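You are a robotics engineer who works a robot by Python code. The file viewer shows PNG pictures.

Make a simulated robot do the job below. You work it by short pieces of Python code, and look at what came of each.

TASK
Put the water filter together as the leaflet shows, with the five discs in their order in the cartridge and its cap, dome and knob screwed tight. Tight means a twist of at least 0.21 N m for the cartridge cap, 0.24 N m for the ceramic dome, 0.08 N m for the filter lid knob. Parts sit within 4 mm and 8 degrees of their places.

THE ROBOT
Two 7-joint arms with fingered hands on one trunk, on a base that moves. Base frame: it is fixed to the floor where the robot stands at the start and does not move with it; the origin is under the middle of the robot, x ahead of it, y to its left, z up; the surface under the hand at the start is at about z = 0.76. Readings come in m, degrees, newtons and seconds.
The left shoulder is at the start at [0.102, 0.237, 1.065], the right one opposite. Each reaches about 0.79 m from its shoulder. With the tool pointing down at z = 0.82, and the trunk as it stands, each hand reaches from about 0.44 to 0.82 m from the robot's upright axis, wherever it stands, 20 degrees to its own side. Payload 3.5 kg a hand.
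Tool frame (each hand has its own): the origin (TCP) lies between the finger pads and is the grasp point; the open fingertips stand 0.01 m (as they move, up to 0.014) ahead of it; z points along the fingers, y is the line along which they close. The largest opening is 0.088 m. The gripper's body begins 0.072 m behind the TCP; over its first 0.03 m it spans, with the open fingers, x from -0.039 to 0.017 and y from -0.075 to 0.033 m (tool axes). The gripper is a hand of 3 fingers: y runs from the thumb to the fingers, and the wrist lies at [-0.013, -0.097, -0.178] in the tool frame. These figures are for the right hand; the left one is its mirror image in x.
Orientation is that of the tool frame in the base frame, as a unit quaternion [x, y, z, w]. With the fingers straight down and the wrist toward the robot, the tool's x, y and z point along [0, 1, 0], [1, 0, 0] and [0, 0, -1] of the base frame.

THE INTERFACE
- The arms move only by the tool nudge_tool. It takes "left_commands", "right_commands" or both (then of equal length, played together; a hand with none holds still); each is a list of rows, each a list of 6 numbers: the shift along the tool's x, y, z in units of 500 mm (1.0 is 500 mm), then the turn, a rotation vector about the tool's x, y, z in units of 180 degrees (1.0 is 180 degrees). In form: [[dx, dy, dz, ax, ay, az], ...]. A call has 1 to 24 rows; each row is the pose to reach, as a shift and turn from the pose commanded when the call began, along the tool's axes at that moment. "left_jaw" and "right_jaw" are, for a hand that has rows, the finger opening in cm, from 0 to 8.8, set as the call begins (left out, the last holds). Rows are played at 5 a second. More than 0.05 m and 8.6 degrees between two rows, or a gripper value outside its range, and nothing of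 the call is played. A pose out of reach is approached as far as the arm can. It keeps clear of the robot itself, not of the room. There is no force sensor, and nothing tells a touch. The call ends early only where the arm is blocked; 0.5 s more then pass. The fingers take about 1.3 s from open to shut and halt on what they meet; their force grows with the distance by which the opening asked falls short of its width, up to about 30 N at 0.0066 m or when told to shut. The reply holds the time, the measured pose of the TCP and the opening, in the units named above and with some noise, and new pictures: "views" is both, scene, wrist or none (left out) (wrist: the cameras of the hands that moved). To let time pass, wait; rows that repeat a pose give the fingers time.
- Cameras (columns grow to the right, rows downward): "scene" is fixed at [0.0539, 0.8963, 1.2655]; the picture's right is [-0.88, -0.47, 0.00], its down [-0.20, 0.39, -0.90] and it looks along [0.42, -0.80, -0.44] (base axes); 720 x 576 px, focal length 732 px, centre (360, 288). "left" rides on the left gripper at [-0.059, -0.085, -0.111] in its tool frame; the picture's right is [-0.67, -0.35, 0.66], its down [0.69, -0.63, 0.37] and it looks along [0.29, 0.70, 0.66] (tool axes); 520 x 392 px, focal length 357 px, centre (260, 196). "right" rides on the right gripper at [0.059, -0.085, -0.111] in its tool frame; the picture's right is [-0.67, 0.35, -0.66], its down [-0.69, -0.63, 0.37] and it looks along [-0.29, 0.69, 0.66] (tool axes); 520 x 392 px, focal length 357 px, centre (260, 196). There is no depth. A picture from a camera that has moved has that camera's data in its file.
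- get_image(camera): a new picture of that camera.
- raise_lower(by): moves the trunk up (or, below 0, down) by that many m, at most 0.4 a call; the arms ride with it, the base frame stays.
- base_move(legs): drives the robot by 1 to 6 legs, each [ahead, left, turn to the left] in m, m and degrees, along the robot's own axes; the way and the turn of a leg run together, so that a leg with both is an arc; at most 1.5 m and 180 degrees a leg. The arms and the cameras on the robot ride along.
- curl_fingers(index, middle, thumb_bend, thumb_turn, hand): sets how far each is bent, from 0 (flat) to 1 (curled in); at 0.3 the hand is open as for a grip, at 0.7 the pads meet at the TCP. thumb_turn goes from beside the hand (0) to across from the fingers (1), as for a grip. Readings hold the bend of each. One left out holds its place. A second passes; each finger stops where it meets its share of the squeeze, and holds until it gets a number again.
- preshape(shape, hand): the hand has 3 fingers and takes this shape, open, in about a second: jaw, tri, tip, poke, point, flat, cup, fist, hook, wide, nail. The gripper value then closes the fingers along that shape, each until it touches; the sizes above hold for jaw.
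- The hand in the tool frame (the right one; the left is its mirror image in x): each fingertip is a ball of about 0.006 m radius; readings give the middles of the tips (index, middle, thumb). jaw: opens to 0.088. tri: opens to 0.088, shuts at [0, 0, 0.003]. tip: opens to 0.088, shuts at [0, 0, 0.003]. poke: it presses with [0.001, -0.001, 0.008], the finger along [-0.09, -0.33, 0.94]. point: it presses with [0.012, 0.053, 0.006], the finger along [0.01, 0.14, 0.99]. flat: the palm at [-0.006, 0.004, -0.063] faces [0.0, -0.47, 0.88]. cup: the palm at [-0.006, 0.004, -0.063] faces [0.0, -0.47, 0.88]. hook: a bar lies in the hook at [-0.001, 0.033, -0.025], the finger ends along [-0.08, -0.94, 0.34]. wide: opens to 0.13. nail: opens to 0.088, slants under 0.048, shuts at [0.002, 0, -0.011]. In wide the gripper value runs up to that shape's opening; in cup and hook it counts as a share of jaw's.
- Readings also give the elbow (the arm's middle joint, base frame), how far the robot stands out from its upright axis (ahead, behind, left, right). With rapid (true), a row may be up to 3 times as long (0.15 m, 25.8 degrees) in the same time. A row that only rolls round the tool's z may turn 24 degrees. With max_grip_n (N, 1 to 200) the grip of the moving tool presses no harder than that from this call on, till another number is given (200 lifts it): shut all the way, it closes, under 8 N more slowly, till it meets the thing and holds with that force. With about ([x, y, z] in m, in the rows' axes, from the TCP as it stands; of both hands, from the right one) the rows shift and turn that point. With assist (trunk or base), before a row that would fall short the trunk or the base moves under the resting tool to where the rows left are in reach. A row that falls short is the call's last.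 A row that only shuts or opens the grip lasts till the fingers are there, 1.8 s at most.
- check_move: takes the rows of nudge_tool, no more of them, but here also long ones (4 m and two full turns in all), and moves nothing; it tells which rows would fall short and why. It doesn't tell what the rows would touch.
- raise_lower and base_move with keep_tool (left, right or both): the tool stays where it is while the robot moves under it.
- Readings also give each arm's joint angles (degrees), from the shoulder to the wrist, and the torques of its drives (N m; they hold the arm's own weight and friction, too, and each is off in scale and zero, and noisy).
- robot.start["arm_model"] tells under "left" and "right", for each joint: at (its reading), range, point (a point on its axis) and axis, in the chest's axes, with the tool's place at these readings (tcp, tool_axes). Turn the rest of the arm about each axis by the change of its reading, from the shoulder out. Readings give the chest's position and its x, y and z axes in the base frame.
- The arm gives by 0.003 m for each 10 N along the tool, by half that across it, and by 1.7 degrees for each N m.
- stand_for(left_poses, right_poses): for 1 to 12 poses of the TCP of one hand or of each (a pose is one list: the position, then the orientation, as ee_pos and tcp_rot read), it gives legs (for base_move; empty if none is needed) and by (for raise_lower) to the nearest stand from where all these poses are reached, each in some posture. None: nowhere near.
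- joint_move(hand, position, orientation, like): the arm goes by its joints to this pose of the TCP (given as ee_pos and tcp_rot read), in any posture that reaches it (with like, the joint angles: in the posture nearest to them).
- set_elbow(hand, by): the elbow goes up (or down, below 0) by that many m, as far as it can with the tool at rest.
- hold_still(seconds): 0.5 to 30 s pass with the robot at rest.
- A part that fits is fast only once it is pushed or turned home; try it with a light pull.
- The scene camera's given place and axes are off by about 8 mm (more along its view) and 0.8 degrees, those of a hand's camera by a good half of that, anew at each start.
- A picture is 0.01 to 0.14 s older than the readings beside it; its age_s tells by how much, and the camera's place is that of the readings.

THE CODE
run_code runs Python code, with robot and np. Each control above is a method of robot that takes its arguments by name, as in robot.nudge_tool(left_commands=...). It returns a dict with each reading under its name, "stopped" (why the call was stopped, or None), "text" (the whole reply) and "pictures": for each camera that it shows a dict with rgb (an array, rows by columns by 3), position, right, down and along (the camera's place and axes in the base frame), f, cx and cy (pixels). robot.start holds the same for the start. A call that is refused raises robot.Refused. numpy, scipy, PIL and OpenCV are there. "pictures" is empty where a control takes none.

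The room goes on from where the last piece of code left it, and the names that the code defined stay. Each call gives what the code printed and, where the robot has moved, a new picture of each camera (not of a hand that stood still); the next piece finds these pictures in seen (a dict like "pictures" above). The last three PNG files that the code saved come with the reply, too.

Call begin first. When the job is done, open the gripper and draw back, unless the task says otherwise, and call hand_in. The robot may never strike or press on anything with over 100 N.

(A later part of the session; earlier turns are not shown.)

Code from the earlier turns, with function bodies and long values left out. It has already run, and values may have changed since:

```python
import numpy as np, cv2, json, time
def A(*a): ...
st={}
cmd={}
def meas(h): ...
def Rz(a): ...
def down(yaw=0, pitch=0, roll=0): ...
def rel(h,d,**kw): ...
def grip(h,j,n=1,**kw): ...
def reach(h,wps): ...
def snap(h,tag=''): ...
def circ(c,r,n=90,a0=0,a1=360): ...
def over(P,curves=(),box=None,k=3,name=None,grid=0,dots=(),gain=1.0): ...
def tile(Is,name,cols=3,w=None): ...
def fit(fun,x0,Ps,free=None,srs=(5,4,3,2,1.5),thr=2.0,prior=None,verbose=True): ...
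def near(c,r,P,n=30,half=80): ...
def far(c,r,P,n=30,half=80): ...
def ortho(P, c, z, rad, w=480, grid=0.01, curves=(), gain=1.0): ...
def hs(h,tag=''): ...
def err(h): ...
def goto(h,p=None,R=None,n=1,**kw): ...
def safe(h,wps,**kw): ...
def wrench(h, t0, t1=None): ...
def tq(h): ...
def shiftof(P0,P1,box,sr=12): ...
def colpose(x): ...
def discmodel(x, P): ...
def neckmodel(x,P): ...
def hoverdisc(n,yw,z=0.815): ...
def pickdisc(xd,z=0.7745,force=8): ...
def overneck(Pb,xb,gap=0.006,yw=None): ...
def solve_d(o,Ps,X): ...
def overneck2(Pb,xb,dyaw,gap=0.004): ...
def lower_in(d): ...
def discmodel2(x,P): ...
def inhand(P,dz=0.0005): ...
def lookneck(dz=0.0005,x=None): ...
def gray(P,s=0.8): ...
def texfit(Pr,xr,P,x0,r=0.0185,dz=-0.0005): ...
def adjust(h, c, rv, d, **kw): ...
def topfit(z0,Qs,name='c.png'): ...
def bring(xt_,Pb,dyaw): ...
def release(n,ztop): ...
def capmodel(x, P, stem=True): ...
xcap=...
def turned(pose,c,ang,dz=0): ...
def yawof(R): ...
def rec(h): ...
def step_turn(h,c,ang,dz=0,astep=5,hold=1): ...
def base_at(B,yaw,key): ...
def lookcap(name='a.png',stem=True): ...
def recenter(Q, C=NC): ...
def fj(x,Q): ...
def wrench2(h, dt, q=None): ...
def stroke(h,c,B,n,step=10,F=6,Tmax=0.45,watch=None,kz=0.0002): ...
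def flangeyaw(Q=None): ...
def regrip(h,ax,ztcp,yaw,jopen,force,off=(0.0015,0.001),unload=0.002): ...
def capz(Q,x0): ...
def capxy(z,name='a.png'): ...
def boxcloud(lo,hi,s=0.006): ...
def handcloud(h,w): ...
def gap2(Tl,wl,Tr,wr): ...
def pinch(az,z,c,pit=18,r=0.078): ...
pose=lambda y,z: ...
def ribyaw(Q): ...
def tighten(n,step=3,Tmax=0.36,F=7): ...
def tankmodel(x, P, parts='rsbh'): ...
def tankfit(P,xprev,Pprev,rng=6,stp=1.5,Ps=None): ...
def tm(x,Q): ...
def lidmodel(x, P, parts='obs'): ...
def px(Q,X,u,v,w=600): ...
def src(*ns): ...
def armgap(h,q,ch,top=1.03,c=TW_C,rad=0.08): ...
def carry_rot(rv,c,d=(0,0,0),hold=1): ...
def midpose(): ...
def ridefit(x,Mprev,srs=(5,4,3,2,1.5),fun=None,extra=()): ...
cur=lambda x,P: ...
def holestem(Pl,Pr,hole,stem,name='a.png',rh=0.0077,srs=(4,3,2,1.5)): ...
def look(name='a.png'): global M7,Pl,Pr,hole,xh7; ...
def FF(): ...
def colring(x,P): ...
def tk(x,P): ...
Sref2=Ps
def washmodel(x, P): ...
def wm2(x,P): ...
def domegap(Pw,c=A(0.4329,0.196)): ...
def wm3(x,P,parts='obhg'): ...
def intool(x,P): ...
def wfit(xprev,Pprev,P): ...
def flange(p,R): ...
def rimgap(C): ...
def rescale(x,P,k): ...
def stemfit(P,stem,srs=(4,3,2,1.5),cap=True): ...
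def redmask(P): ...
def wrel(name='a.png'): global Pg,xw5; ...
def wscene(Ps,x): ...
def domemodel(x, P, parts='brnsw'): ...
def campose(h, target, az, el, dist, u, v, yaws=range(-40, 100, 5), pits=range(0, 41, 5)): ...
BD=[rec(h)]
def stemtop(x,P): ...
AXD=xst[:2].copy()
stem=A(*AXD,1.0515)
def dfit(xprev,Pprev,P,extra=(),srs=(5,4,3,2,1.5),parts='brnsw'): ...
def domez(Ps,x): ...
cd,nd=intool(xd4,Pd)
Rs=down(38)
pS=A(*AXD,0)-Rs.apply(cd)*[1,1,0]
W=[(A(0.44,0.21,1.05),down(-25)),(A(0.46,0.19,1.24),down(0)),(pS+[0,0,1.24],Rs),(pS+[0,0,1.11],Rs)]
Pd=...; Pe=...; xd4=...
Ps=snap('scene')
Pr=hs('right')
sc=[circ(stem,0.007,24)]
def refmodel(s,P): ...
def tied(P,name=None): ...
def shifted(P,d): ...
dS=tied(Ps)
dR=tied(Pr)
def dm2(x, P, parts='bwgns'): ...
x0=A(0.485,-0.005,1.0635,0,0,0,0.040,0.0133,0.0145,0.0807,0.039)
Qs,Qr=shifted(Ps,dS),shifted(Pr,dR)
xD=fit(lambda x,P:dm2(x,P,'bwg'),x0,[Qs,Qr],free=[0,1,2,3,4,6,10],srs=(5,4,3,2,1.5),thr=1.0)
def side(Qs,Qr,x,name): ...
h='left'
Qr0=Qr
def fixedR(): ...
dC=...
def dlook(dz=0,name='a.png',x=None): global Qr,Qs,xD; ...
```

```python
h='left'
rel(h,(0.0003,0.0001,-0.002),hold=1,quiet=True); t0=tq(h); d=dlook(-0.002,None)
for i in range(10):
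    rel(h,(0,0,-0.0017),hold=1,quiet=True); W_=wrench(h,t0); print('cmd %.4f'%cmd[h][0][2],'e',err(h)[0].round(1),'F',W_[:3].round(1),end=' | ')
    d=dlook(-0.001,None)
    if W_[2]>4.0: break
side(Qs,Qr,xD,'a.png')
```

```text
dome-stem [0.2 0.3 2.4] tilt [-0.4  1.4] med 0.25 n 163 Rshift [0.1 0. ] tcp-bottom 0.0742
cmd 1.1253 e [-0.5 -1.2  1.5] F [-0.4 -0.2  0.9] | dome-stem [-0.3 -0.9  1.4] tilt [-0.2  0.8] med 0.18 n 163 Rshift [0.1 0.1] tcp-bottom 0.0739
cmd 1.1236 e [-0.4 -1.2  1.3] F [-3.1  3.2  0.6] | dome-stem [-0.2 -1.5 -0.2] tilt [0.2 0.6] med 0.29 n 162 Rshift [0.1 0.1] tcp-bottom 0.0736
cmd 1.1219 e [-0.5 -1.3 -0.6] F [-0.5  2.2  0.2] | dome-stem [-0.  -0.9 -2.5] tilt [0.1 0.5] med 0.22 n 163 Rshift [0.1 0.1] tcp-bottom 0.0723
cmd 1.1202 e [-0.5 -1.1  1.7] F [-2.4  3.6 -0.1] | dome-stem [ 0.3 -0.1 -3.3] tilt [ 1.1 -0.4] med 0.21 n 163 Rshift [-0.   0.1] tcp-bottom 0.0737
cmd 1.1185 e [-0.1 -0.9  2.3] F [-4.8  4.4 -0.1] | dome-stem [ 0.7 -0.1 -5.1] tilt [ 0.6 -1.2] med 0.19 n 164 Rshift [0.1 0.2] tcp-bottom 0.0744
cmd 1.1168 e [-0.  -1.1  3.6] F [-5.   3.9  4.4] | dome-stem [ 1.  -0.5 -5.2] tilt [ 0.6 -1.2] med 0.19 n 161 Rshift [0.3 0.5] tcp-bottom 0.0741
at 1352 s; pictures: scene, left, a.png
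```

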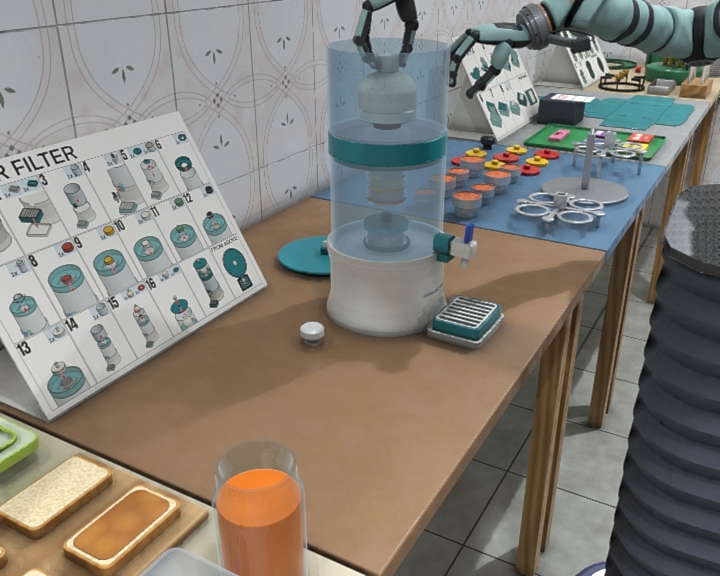

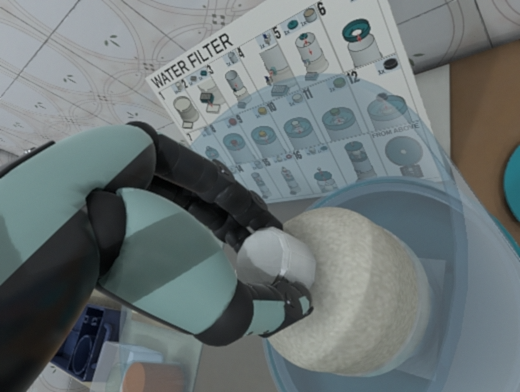

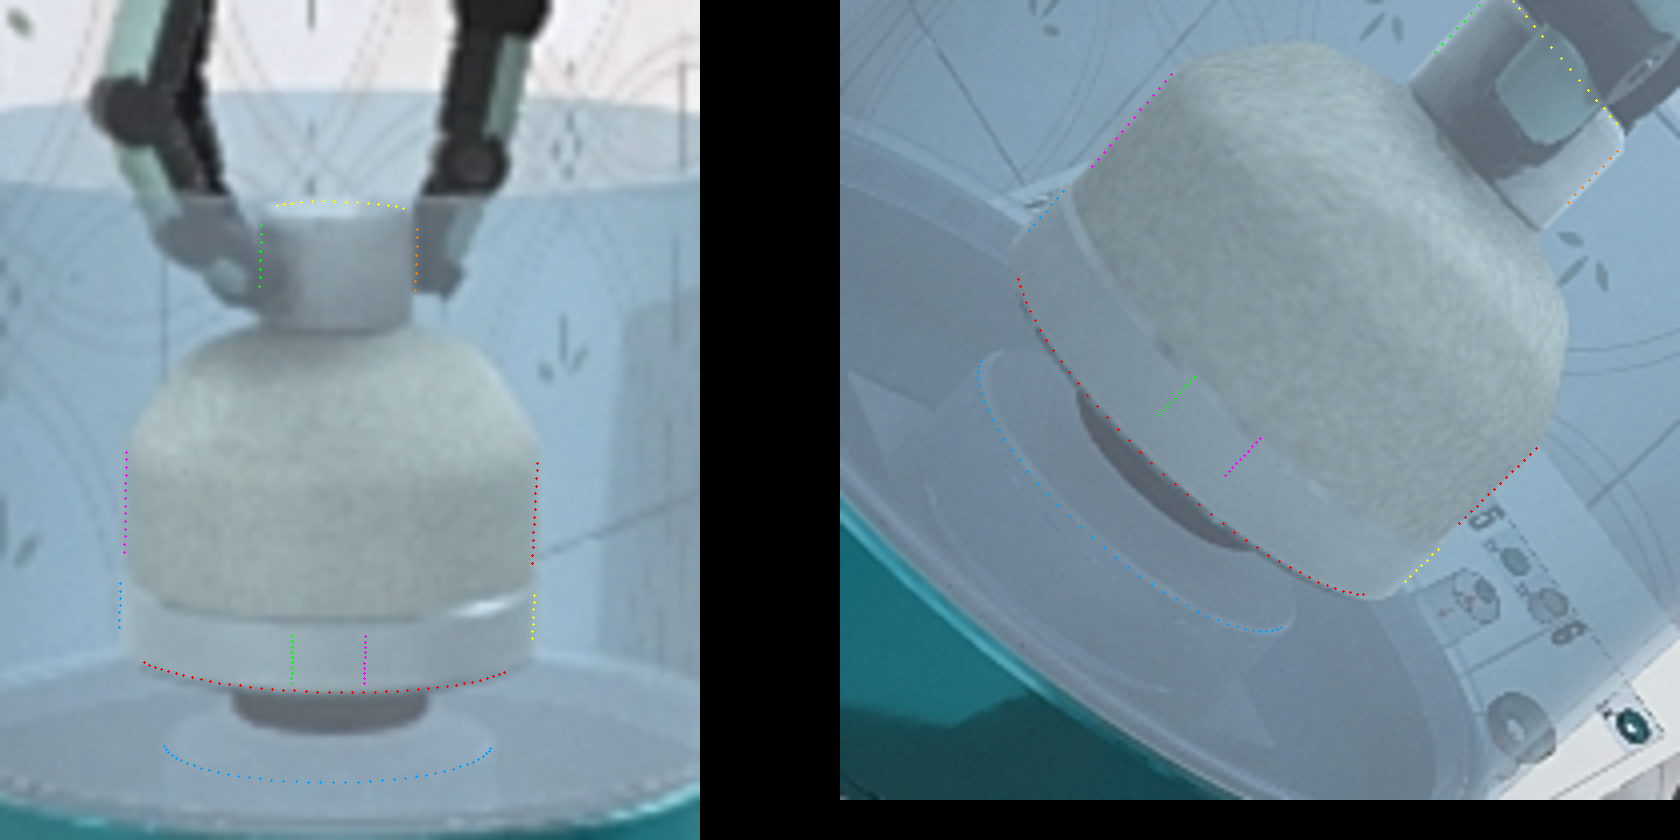

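```python
h='left'
def hidden(P,X,zb):
    C=P['position']; hid=np.zeros(len(X),bool)
    for r,z0,z1 in((0.0415,zb,zb+0.04),(0.033,1.013,1.029)):
        for z in np.linspace(z0,z1,6):
            t=(z-X[:,2])/(C[2]-X[:,2]); Y=X+t[:,None]*(C-X); hid|=np.hypot(*(Y[:,:2]-AXD).T)<r
    return hid
def fyaw(P=None,y0=-7,zb=None,name=None):
    P=P or hs('left'); zb=xD[2] if zb is None else zb; a=0.0647; best=None
    def edges_(x):
        out=[]
        for k in range(4):
            n=Rz(90*k+x[2]).apply([1,0,0]); t=Rz(90*k+x[2]).apply([0,1,0]); out.append(A(x[0],x[1],1.0085)+np.linspace(n*a/2-t*(a/2-.002),n*a/2+t*(a/2-.002),40))
        return out
    for yy in (y0-4,y0,y0+4):
        x0=A(*AXD,yy); keep=[~hidden(P,e,zb) for e in edges_(x0)]
        f=lambda x,P:[e[k] for e,k in zip(edges_(x),keep) if k.sum()>=5]
        x=fit(f,x0,[P],srs=(4,3,2,1.5),thr=1.0,verbose=False,prior=[.002,.002,20]); s=fit.n/(1+fit.med)
        if best is None or s>best[0]: best=(s,x,f(x,P),fit.n,fit.med)
    if name: ortho(P,AXD,1.0085,0.07,w=700,curves=best[2],gain=1.5).save(name)
    return round(float(best[1][2]),1),best[3]
print([fyaw(Q,zb=1.2) for Q in Qs] if isinstance(Qs,list) else '', fyaw(name='b.png'))
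def watchD():
    d=dlook(0,None); return fyaw()
def strokeD(n,step=10,F=5,Tmax=0.25,every=3):
    out=[]; dz=0
    for i in range(n):
        r=step_turn(h,AXD,-step,dz); r_=rec(h); dt=r_['tq']-base_at(BD,r_['yaw'],'tq'); W=wrench2(h,dt); r_['W']=W; out.append(r_)
        print('%6.1f'%r_['yaw'],'z %.4f'%r_['z'],'ez %.1f'%r_['e'][2],'F',W[:3].round(1),'Tz %.2f'%W[5],'dt7 %.2f'%dt[6],'az %.2f'%r_['a'][2],'w',r_['w'])
        stop=r['stopped'] or W[5]>Tmax or np.hypot(W[0],W[1])>7
        if i%every==every-1 or stop: print('      flange',watchD())
        dz=float(np.clip((W[2]-F)*0.0002,-0.001,0.001))
        if stop: print('STOP'); break
    return out
o1=strokeD(6,F=4)
side(Qs,Qr,xD,'a.png')
```

```text
(-7.5, 48)
  28.0 z 1.1181 ez 1.3 F [ 0.4 -0.4  4.1] Tz -0.00 dt7 -0.02 az 0.41 w 0.0221
  18.0 z 1.1180 ez 1.2 F [ 0.7 -0.3  3.5] Tz 0.03 dt7 -0.04 az 0.14 w 0.0231
   8.0 z 1.1199 ez 3.2 F [-0.4  0.4  5. ] Tz 0.01 dt7 -0.01 az 0.28 w 0.0231
dome-stem [ 0.8  0.3 -5.6] tilt [ 1.3 -1.3] med 0.16 n 163 Rshift [-0.2  0.6] tcp-bottom 0.0740
      flange (-7.3, 49)
  -2.0 z 1.1203 ez 3.4 F [-1.4  0.5  1.8] Tz 0.09 dt7 -0.06 az 0.06 w 0.023
 -12.0 z 1.1202 ez 3.7 F [-0.5  0.6  2.3] Tz 0.07 dt7 -0.03 az 0.48 w 0.0232
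 -22.0 z 1.1182 ez 2.1 F [0.6 0.2 0.6] Tz 0.07 dt7 -0.03 az 0.24 w 0.0232
dome-stem [ 1.  -0.3 -5.6] tilt [ 0.8 -1.2] med 0.17 n 163 Rshift [0.2 0.5] tcp-bottom 0.0723
      flange (-7.7, 59)
at 1357 s; pictures: scene, left, b.png, a.png
```

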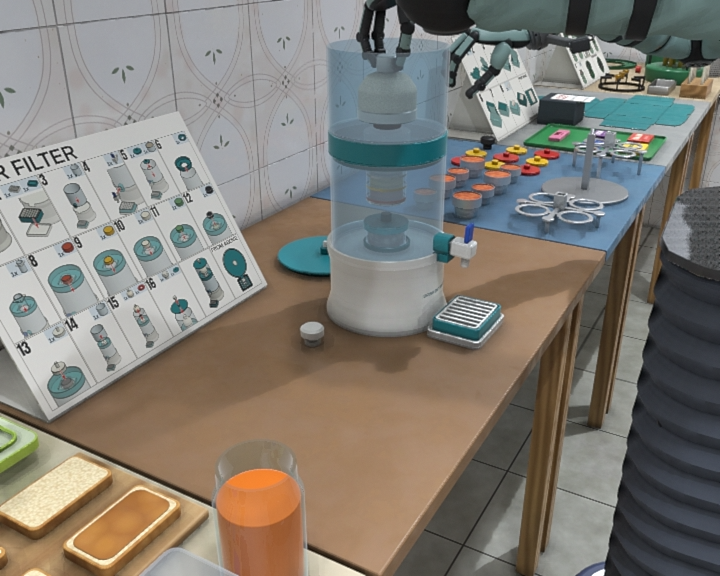

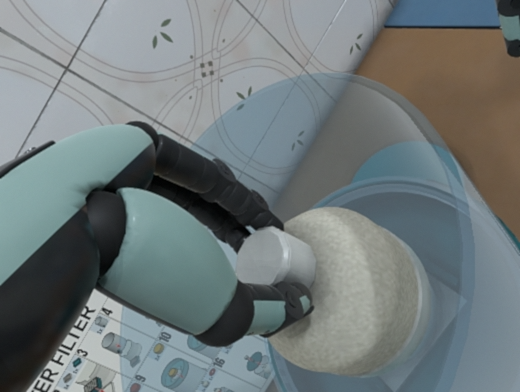

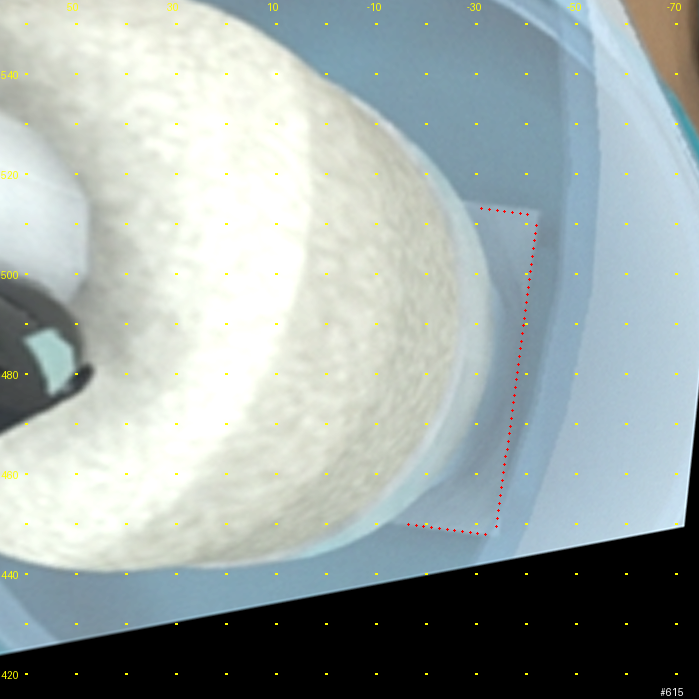

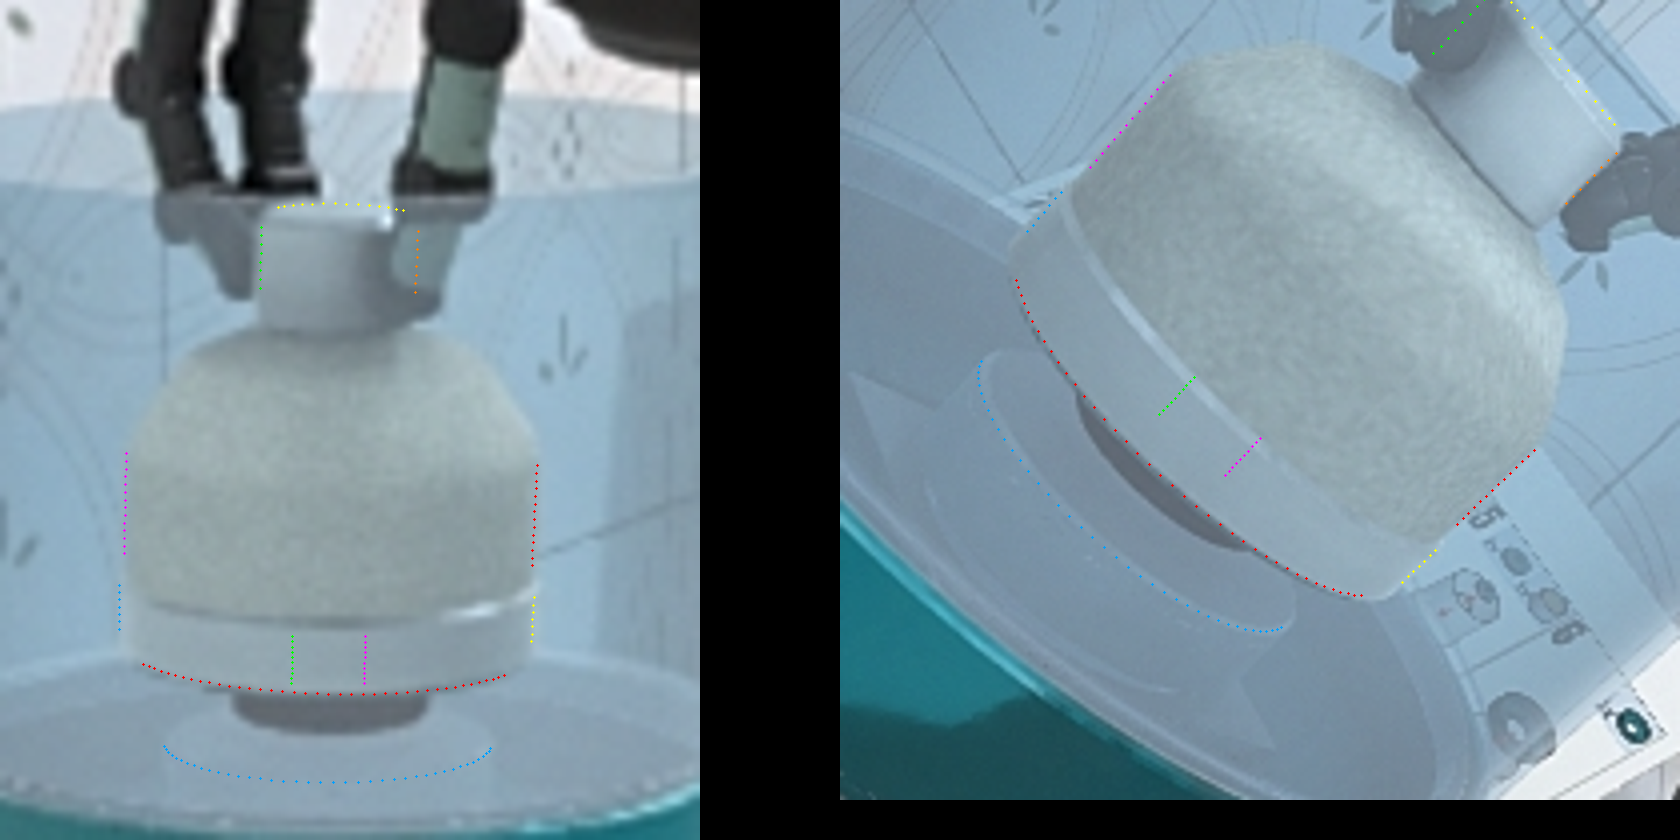

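```python
h='left'
rel(h,(0,0,-0.0008),hold=1,quiet=True)
o2=strokeD(9,F=5)
side(Qs,Qr,xD,'a.png')
t0=tq(h); z0=xD[2]
for i in range(4):
    rel(h,(0,0,0.0015),hold=1,quiet=True); Fz=wrench2(h,tq(h)-base_at(BD,yawof(cmd[h][1]),'tq'))[2]; print('Fz %.1f'%Fz,'ez %.1f'%err(h)[0][2],end=' '); dlook(0,None)
    if Fz<-5 or xD[2]>z0+0.001: break
```

```text
-32.0 z 1.1177 ez 2.4 F [-0.1  1.1  5.8] Tz 0.10 dt7 -0.05 az 0.31 w 0.0229
 -42.0 z 1.1183 ez 2.8 F [0.5 1.4 5.4] Tz 0.08 dt7 -0.01 az 0.16 w 0.0228
 -52.0 z 1.1182 ez 2.6 F [-0.   1.3  5.5] Tz 0.10 dt7 -0.04 az 0.43 w 0.0228
dome-stem [ 1.  -0.3 -5.7] tilt [ 0.9 -1.2] med 0.22 n 163 Rshift [0.2 0.6] tcp-bottom 0.0724
      flange (-7.7, 62)
 -62.0 z 1.1184 ez 2.7 F [1.  0.  4.8] Tz 0.08 dt7 -0.05 az 0.35 w 0.0228
 -72.0 z 1.1184 ez 2.7 F [0.4 0.8 3.7] Tz 0.06 dt7 -0.02 az 0.06 w 0.0228
 -82.0 z 1.1182 ez 2.8 F [0.4 0.9 4.2] Tz 0.01 dt7 -0.01 az 0.49 w 0.0228
dome-stem [ 0.9 -0.2 -5.8] tilt [ 0.5 -1.4] med 0.25 n 162 Rshift [-0.   0.2] tcp-bottom 0.0725
      flange (-7.7, 51)
 -92.0 z 1.1182 ez 3.0 F [1.2 1.2 4.6] Tz 0.01 dt7 0.01 az 0.28 w 0.0236
-102.0 z 1.1183 ez 3.1 F [0.7 0.5 2.7] Tz 0.07 dt7 -0.04 az 0.07 w 0.0235
-112.0 z 1.1192 ez 4.5 F [1.2 0.7 5.9] Tz 0.08 dt7 -0.06 az 0.57 w 0.0236
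dome-stem [ 0.7  0.2 -6. ] tilt [ 0.7 -1.2] med 0.26 n 162 Rshift [-0.2 -0. ] tcp-bottom 0.0737
      flange (-7.6, 56)
Fz 3.5 ez 3.2 dome-stem [ 0.8 -0.3 -6.1] tilt [ 0.8 -0.9] med 0.24 n 164 Rshift [0.1 0.5] tcp-bottom 0.0740
Fz -2.6 ez 0.9 dome-stem [ 0.6  0.1 -5.9] tilt [ 0.7 -1.1] med 0.25 n 160 Rshift [-0.2  0. ] tcp-bottom 0.0730
Fz -7.2 ez -1.2 dome-stem [ 0.8  0.  -5.6] tilt [ 1. -1.] med 0.20 n 163 Rshift [0.1 0.2] tcp-bottom 0.0721
at 1366 s; pictures: scene, left, a.png
```

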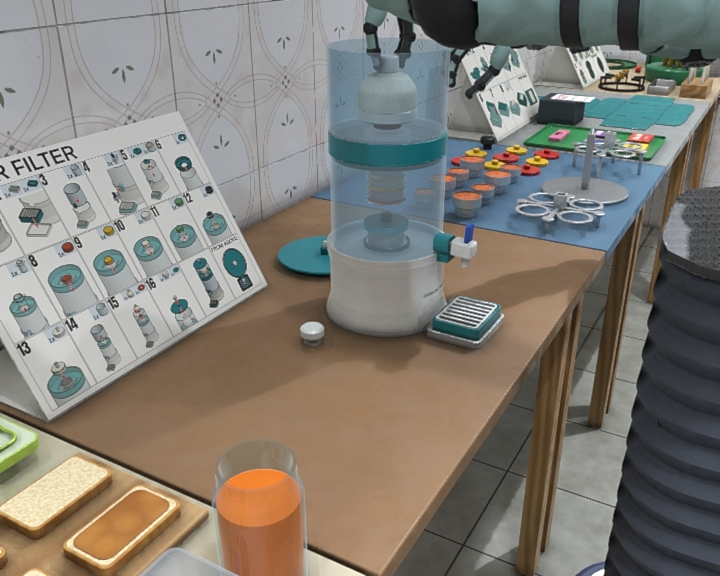

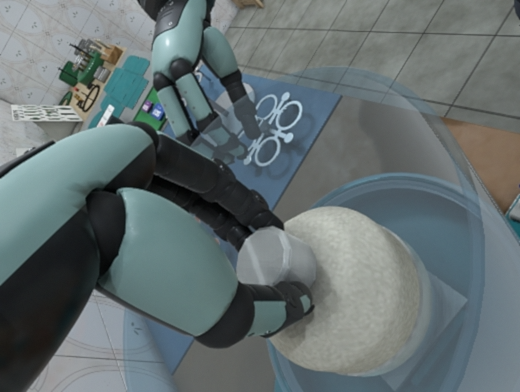

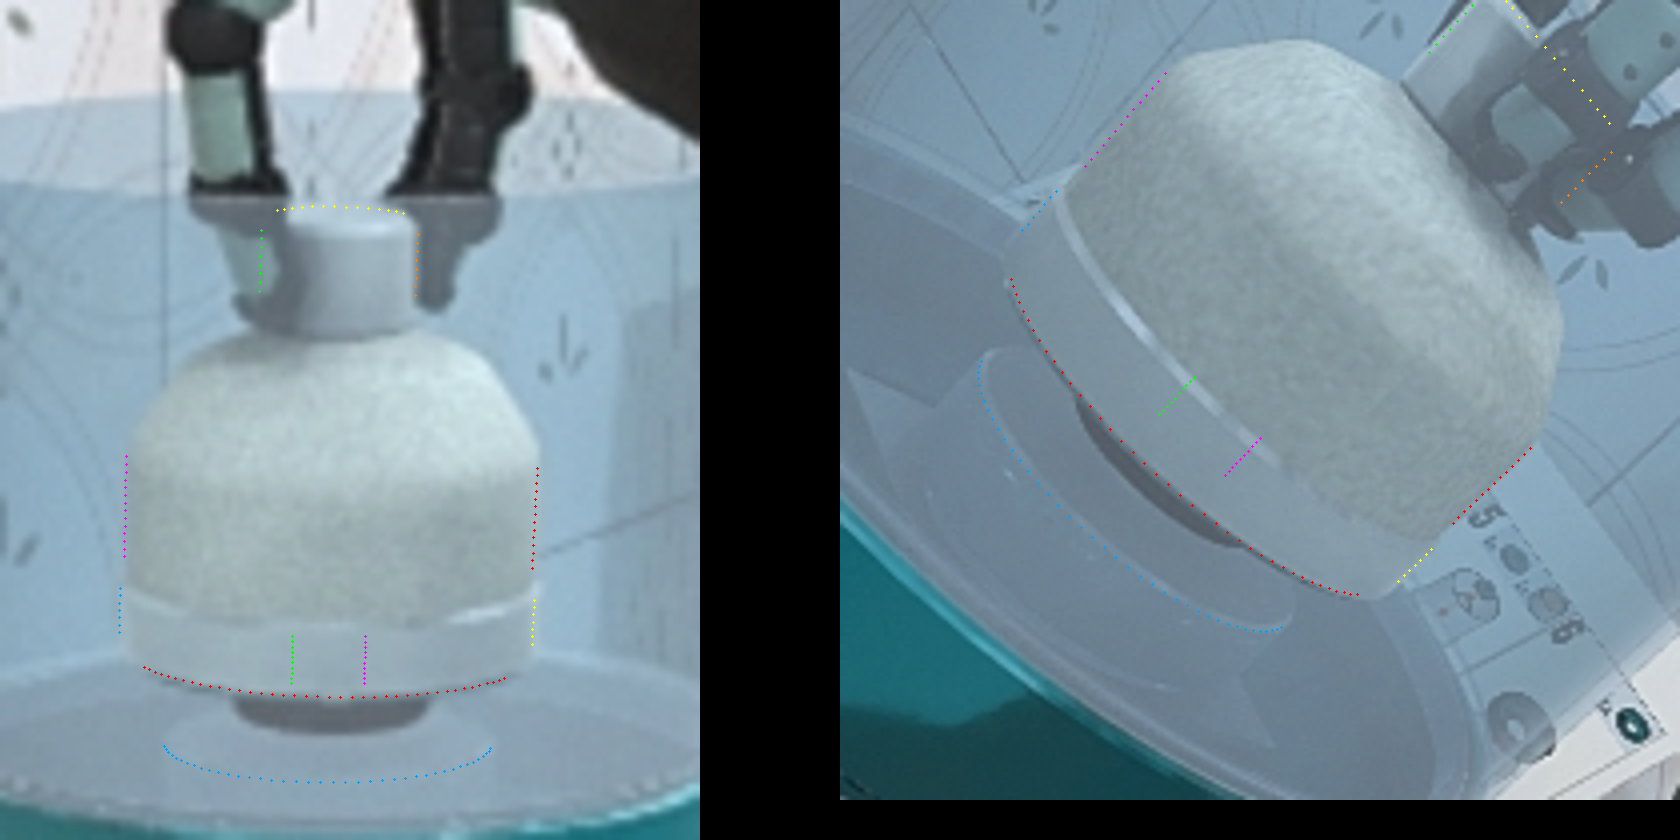

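```python
h='left'
def Wnow(): return wrench2(h,tq(h)-base_at(BD,yawof(cmd[h][1]),'tq'))
def unloadD(F0=0.0):
    for i in range(5):
        Fz=Wnow()[2]
        if abs(Fz-F0)<2.0: break
        rel(h,(0,0,float(np.clip((Fz-F0)*0.0003,-0.003,0.004))),hold=1,quiet=True)
def regripD(yaw=40,force=12,dzg=0.0735):
    unloadD(); grip(h,4.6,1)
    R=down(yaw); p=A(*AXD,xD[2]+dzg)+R.apply([-0.0018,0.0006,0])
    step_turn(h,AXD,yaw-yawof(cmd[h][1]),p[2]-cmd[h][0][2],astep=8,hold=0); goto(h,p,R)
    grip(h,0,1,max_grip_n=force); print('regrip w',st['left_grip_width'],'e',err(h)[0].round(1),'W',Wnow().round(2))
def strokeD(n,step=10,F=5,Tmax=0.22,every=5,dz0=-0.001,verbose=False):
    out=[]; dz=dz0
    for i in range(n):
        r=step_turn(h,AXD,-step,dz); r_=rec(h); dt=r_['tq']-base_at(BD,r_['yaw'],'tq'); W=wrench2(h,dt); r_['W']=W; r_['dt7']=dt[6]; out.append(r_)
        stop=r['stopped'] or W[5]>Tmax or np.hypot(W[0],W[1])>7
        if verbose or stop: print('%6.1f'%r_['yaw'],'z %.4f'%r_['z'],'ez %.1f'%r_['e'][2],'F',W[:3].round(1),'Tz %.2f'%W[5],'dt7 %.2f'%dt[6],'az %.2f'%r_['a'][2],'w',r_['w'])
        dz=float(np.clip((W[2]-F)*0.0002,-0.001,0.001))
        if stop: print('STOP'); break
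    print('yaw %.0f'%out[-1]['yaw'],'Tz',np.round([o['W'][5] for o in out],2),'Fz',np.round([o['W'][2] for o in out]),'Fxy max %.1f'%max(np.hypot(*o['W'][:2]) for o in out))
    print('   flange',watchD()); strokeD.stop=stop
    return out
rel(h,(0,0,-0.002),hold=1,quiet=True)
regripD(); dlook(0,None)
o3=strokeD(15)
side(Qs,Qr,xD,'a.png')
```

```text
regrip w 0.0255 e [-0.5 -0.2 -0.2] W [-0.84 -0.08  0.29  0.02 -0.01 -0.01]
dome-stem [ 0.8 -0.1 -5.9] tilt [ 0.6 -1.2] med 0.20 n 161 Rshift [-0.   0.2] tcp-bottom 0.0736
yaw -110 Tz [-0.02  0.09  0.06  0.09  0.02  0.09  0.08  0.05  0.08  0.08  0.04  0.02  0.06  0.1   0.06] Fz [1. 4. 4. 7. 5. 4. 5. 4. 4. 4. 3. 4. 4. 4. 5.] Fxy max 2.7
dome-stem [ 1.  -0.4 -6.9] tilt [ 0.9 -0.9] med 0.23 n 163 Rshift [0.4 0.6] tcp-bottom 0.0732
   flange (-7.7, 58)
at 1387 s; pictures: scene, a.png
```

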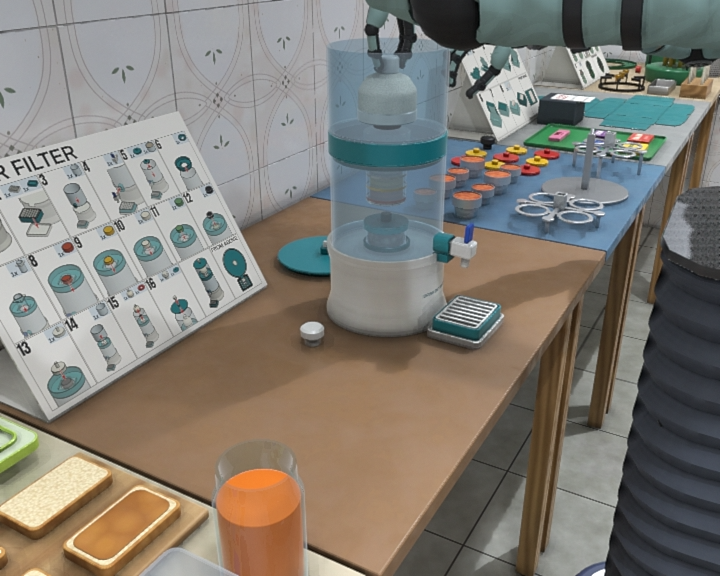

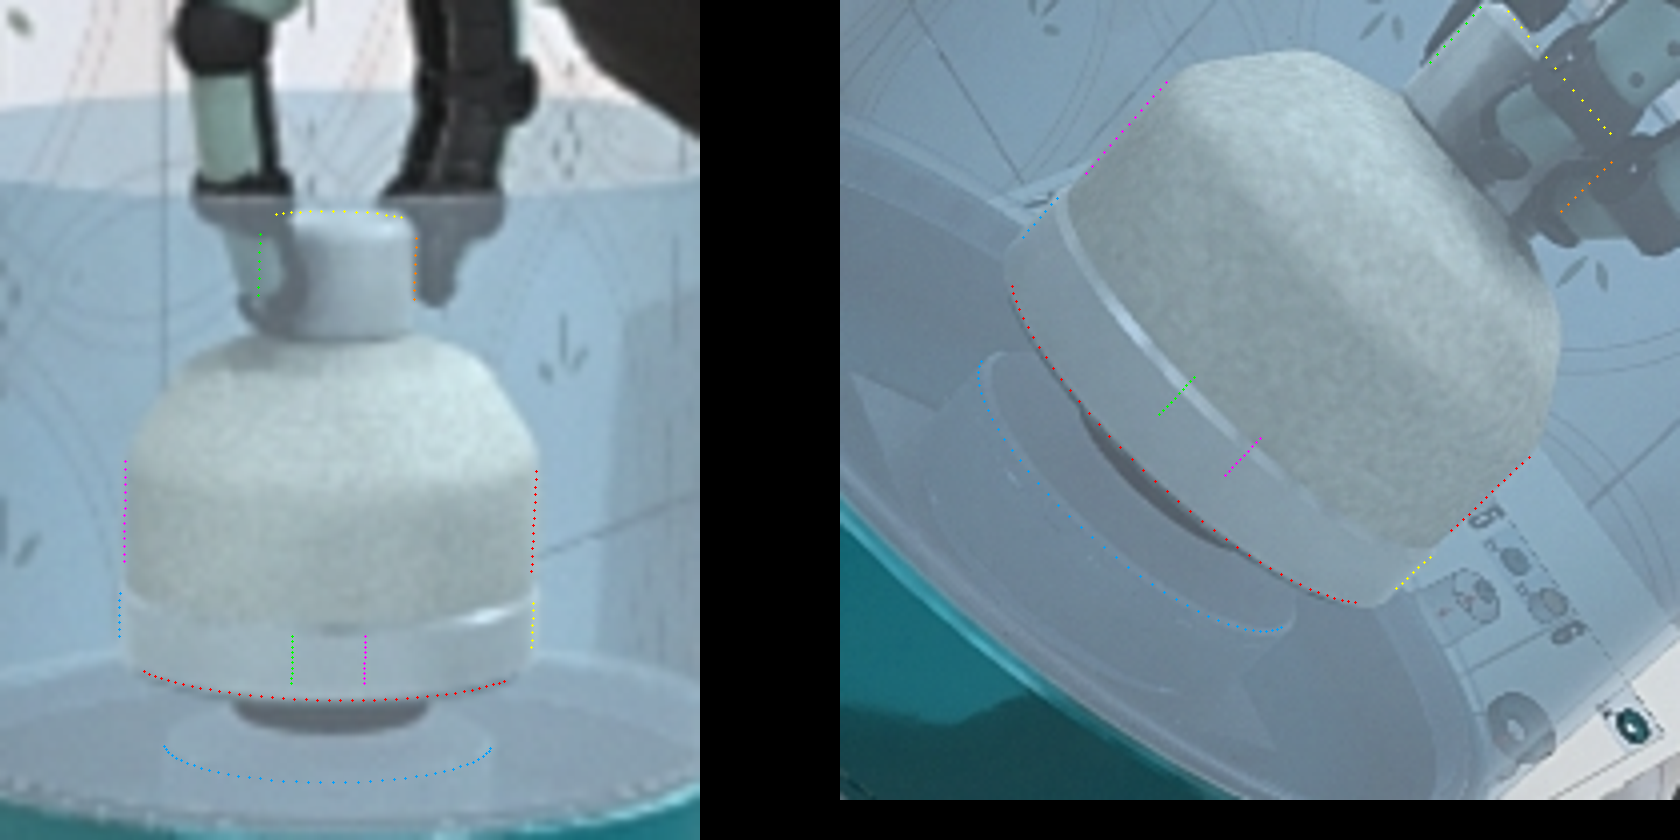

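```python
h='left'
FY=-7.6
def strokeD(n,step=10,F=10,Tmax=0.2,dz0=-0.001,verbose=False,dfl=1.5):
    out=[]; dz=dz0
    for i in range(n):
        r=step_turn(h,AXD,-step,dz); r_=rec(h); dt=r_['tq']-base_at(BD,r_['yaw'],'tq'); W=wrench2(h,dt); r_['W']=W; r_['dt7']=dt[6]; r_['fl']=fyaw(y0=FY)[0]; out.append(r_)
        stop=r['stopped'] or W[5]>Tmax or np.hypot(W[0],W[1])>7 or abs(r_['fl']-FY)>dfl
        if verbose or stop: print('%6.1f'%r_['yaw'],'z %.4f'%r_['z'],'ez %.1f'%r_['e'][2],'F',W[:3].round(1),'Tz %.2f'%W[5],'dt7 %.2f'%dt[6],'az %.2f'%r_['a'][2],'w',r_['w'],'fl',r_['fl'])
        dz=float(np.clip((W[2]-F)*0.0002,-0.001,0.001))
        if stop: print('STOP'); break
    print('yaw %.0f'%out[-1]['yaw'],'Tz',np.round([o['W'][5] for o in out],2),'Fz',np.round([o['W'][2] for o in out]),'Fxy max %.1f'%max(np.hypot(*o['W'][:2]) for o in out),'fl',[o['fl'] for o in out])
    dlook(0,None); strokeD.stop=stop
    return out
for k in range(3):
    regripD(force=14); rel(h,(0,0,-0.002),quiet=True)
    o=strokeD(15)
    if strokeD.stop: break
side(Qs,Qr,xD,'a.png')
```

```text
regrip w 0.0255 e [-0.4 -0.7 -1.1] W [-1.39 -0.41  0.47  0.01  0.   -0.02]
yaw -110 Tz [ 0.04  0.02  0.08  0.07  0.04  0.09  0.14  0.06  0.06  0.01  0.06  0.08 -0.02  0.    0.06] Fz [ 6.  8.  8.  8. 11.  8. 12.  9.  8. 10. 10.  9.  7. 11.  8.] Fxy max 3.0 fl [-7.4, -7.1, -7.2, -7.6, -7.6, -7.4, -7.6, -7.5, -7.7, -7.8, -7.7, -7.9, -8.1, -7.7, -7.7]
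dome-stem [ 0.8 -0.1 -7.6] tilt [ 0.5 -1.1] med 0.23 n 162 Rshift [-0.1  0.1] tcp-bottom 0.0703
regrip w 0.0234 e [ 1.3  0.4 -0.6] W [-0.49 -0.17  0.14  0.02 -0.02 -0.03]
yaw -110 Tz [ 0.03  0.01  0.05  0.05  0.02  0.09  0.12  0.09  0.14  0.08  0.08  0.07  0.01  0.02 -0.04] Fz [ 6.  7.  8. 11.  9.  9. 11. 11.  8.  7. 10.  8. 10.  9. 10.] Fxy max 3.0 fl [-7.7, -7.4, -7.6, -7.6, -7.9, -7.7, -7.8, -7.7, -7.8, -8.0, -7.6, -7.8, -7.6, -7.7, -7.7]
dome-stem [ 0.5 -0.2 -8.4] tilt [-0.1 -0.9] med 0.30 n 164 Rshift [-0. -0.] tcp-bottom 0.0716
regrip w 0.0232 e [ 0.2 -0.9 -0.6] W [ 1.01 -1.15 -0.06  0.07 -0.05 -0.04]
yaw -110 Tz [ 0.08  0.11 -0.04  0.12  0.09  0.13  0.14  0.14  0.11  0.09 -0.01  0.06  0.05  0.03  0.05] Fz [ 7.  8. 10.  9. 11.  8.  8. 11.  7. 10.  9.  9.  9. 10.  9.] Fxy max 5.0 fl [-7.7, -7.3, -7.4, -7.3, -7.7, -7.6, -7.5, -7.6, -7.7, -7.7, -7.6, -7.4, -7.5, -7.5, -7.5]
dome-stem [ 1.9  0.1 -9.5] tilt [ 0.7 -0.5] med 0.23 n 160 Rshift [ 0.4 -0. ] tcp-bottom 0.0714
at 1454 s; pictures: scene, left, a.png
```

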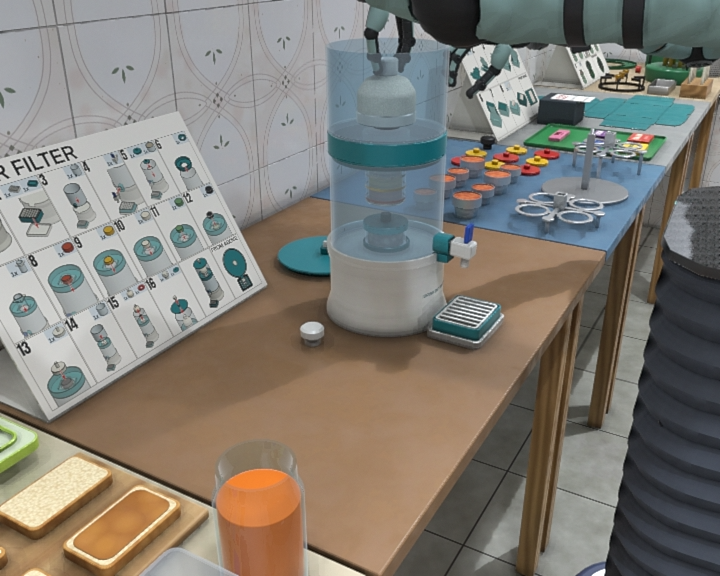

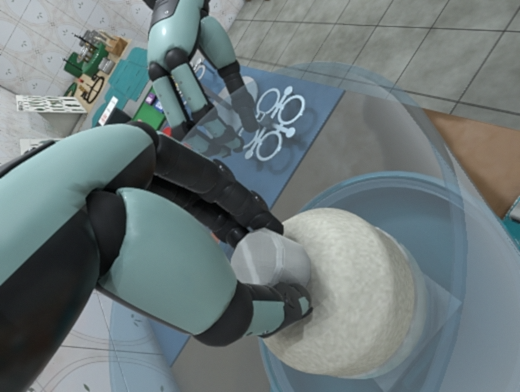

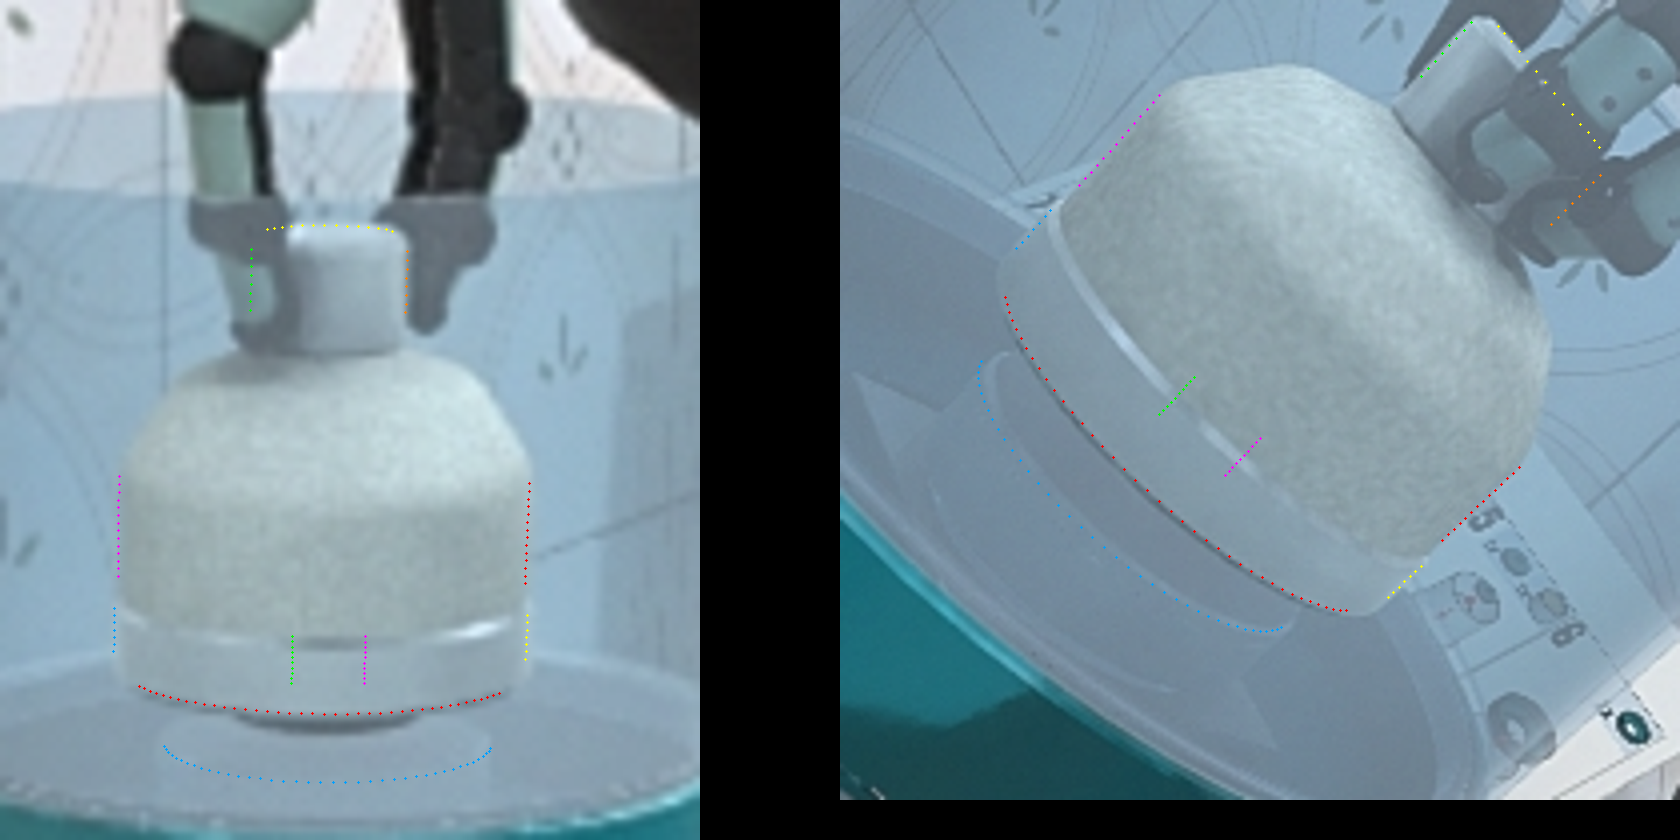

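```python
h='left'
unloadD(); grip(h,4.6,1)
Ps=snap('scene')
def towercheck(Ps=None,ref=None):
    Ps=Ps or snap('scene'); ref=ref or Sref2
    print({nm:shiftof(ref,Ps,bx).tolist() for nm,bx in (('stand',(330,270,440,335)),('tap',(435,222,480,270)),('collar',(322,140,350,170)),('collarR',(425,140,452,170)),('upper',(320,75,345,120)))})
towercheck(Ps); dlook(0,'a.png')
P=hs('left'); print(fyaw(P,name='b.png'))
```

```text
{'stand': [0.75, -0.5], 'tap': [-0.25, 0.0], 'collar': [-0.5, 0.0], 'collarR': [-0.25, 0.0], 'upper': [-0.5, 0.25]}
dome-stem [ 1.2  0.2 -9.4] tilt [ 0.3 -0.3] med 0.29 n 162 Rshift [0.3 0. ] tcp-bottom 0.0718
(-7.6, 56)
at 1456 s; pictures: scene, left, a.png, b.png
```

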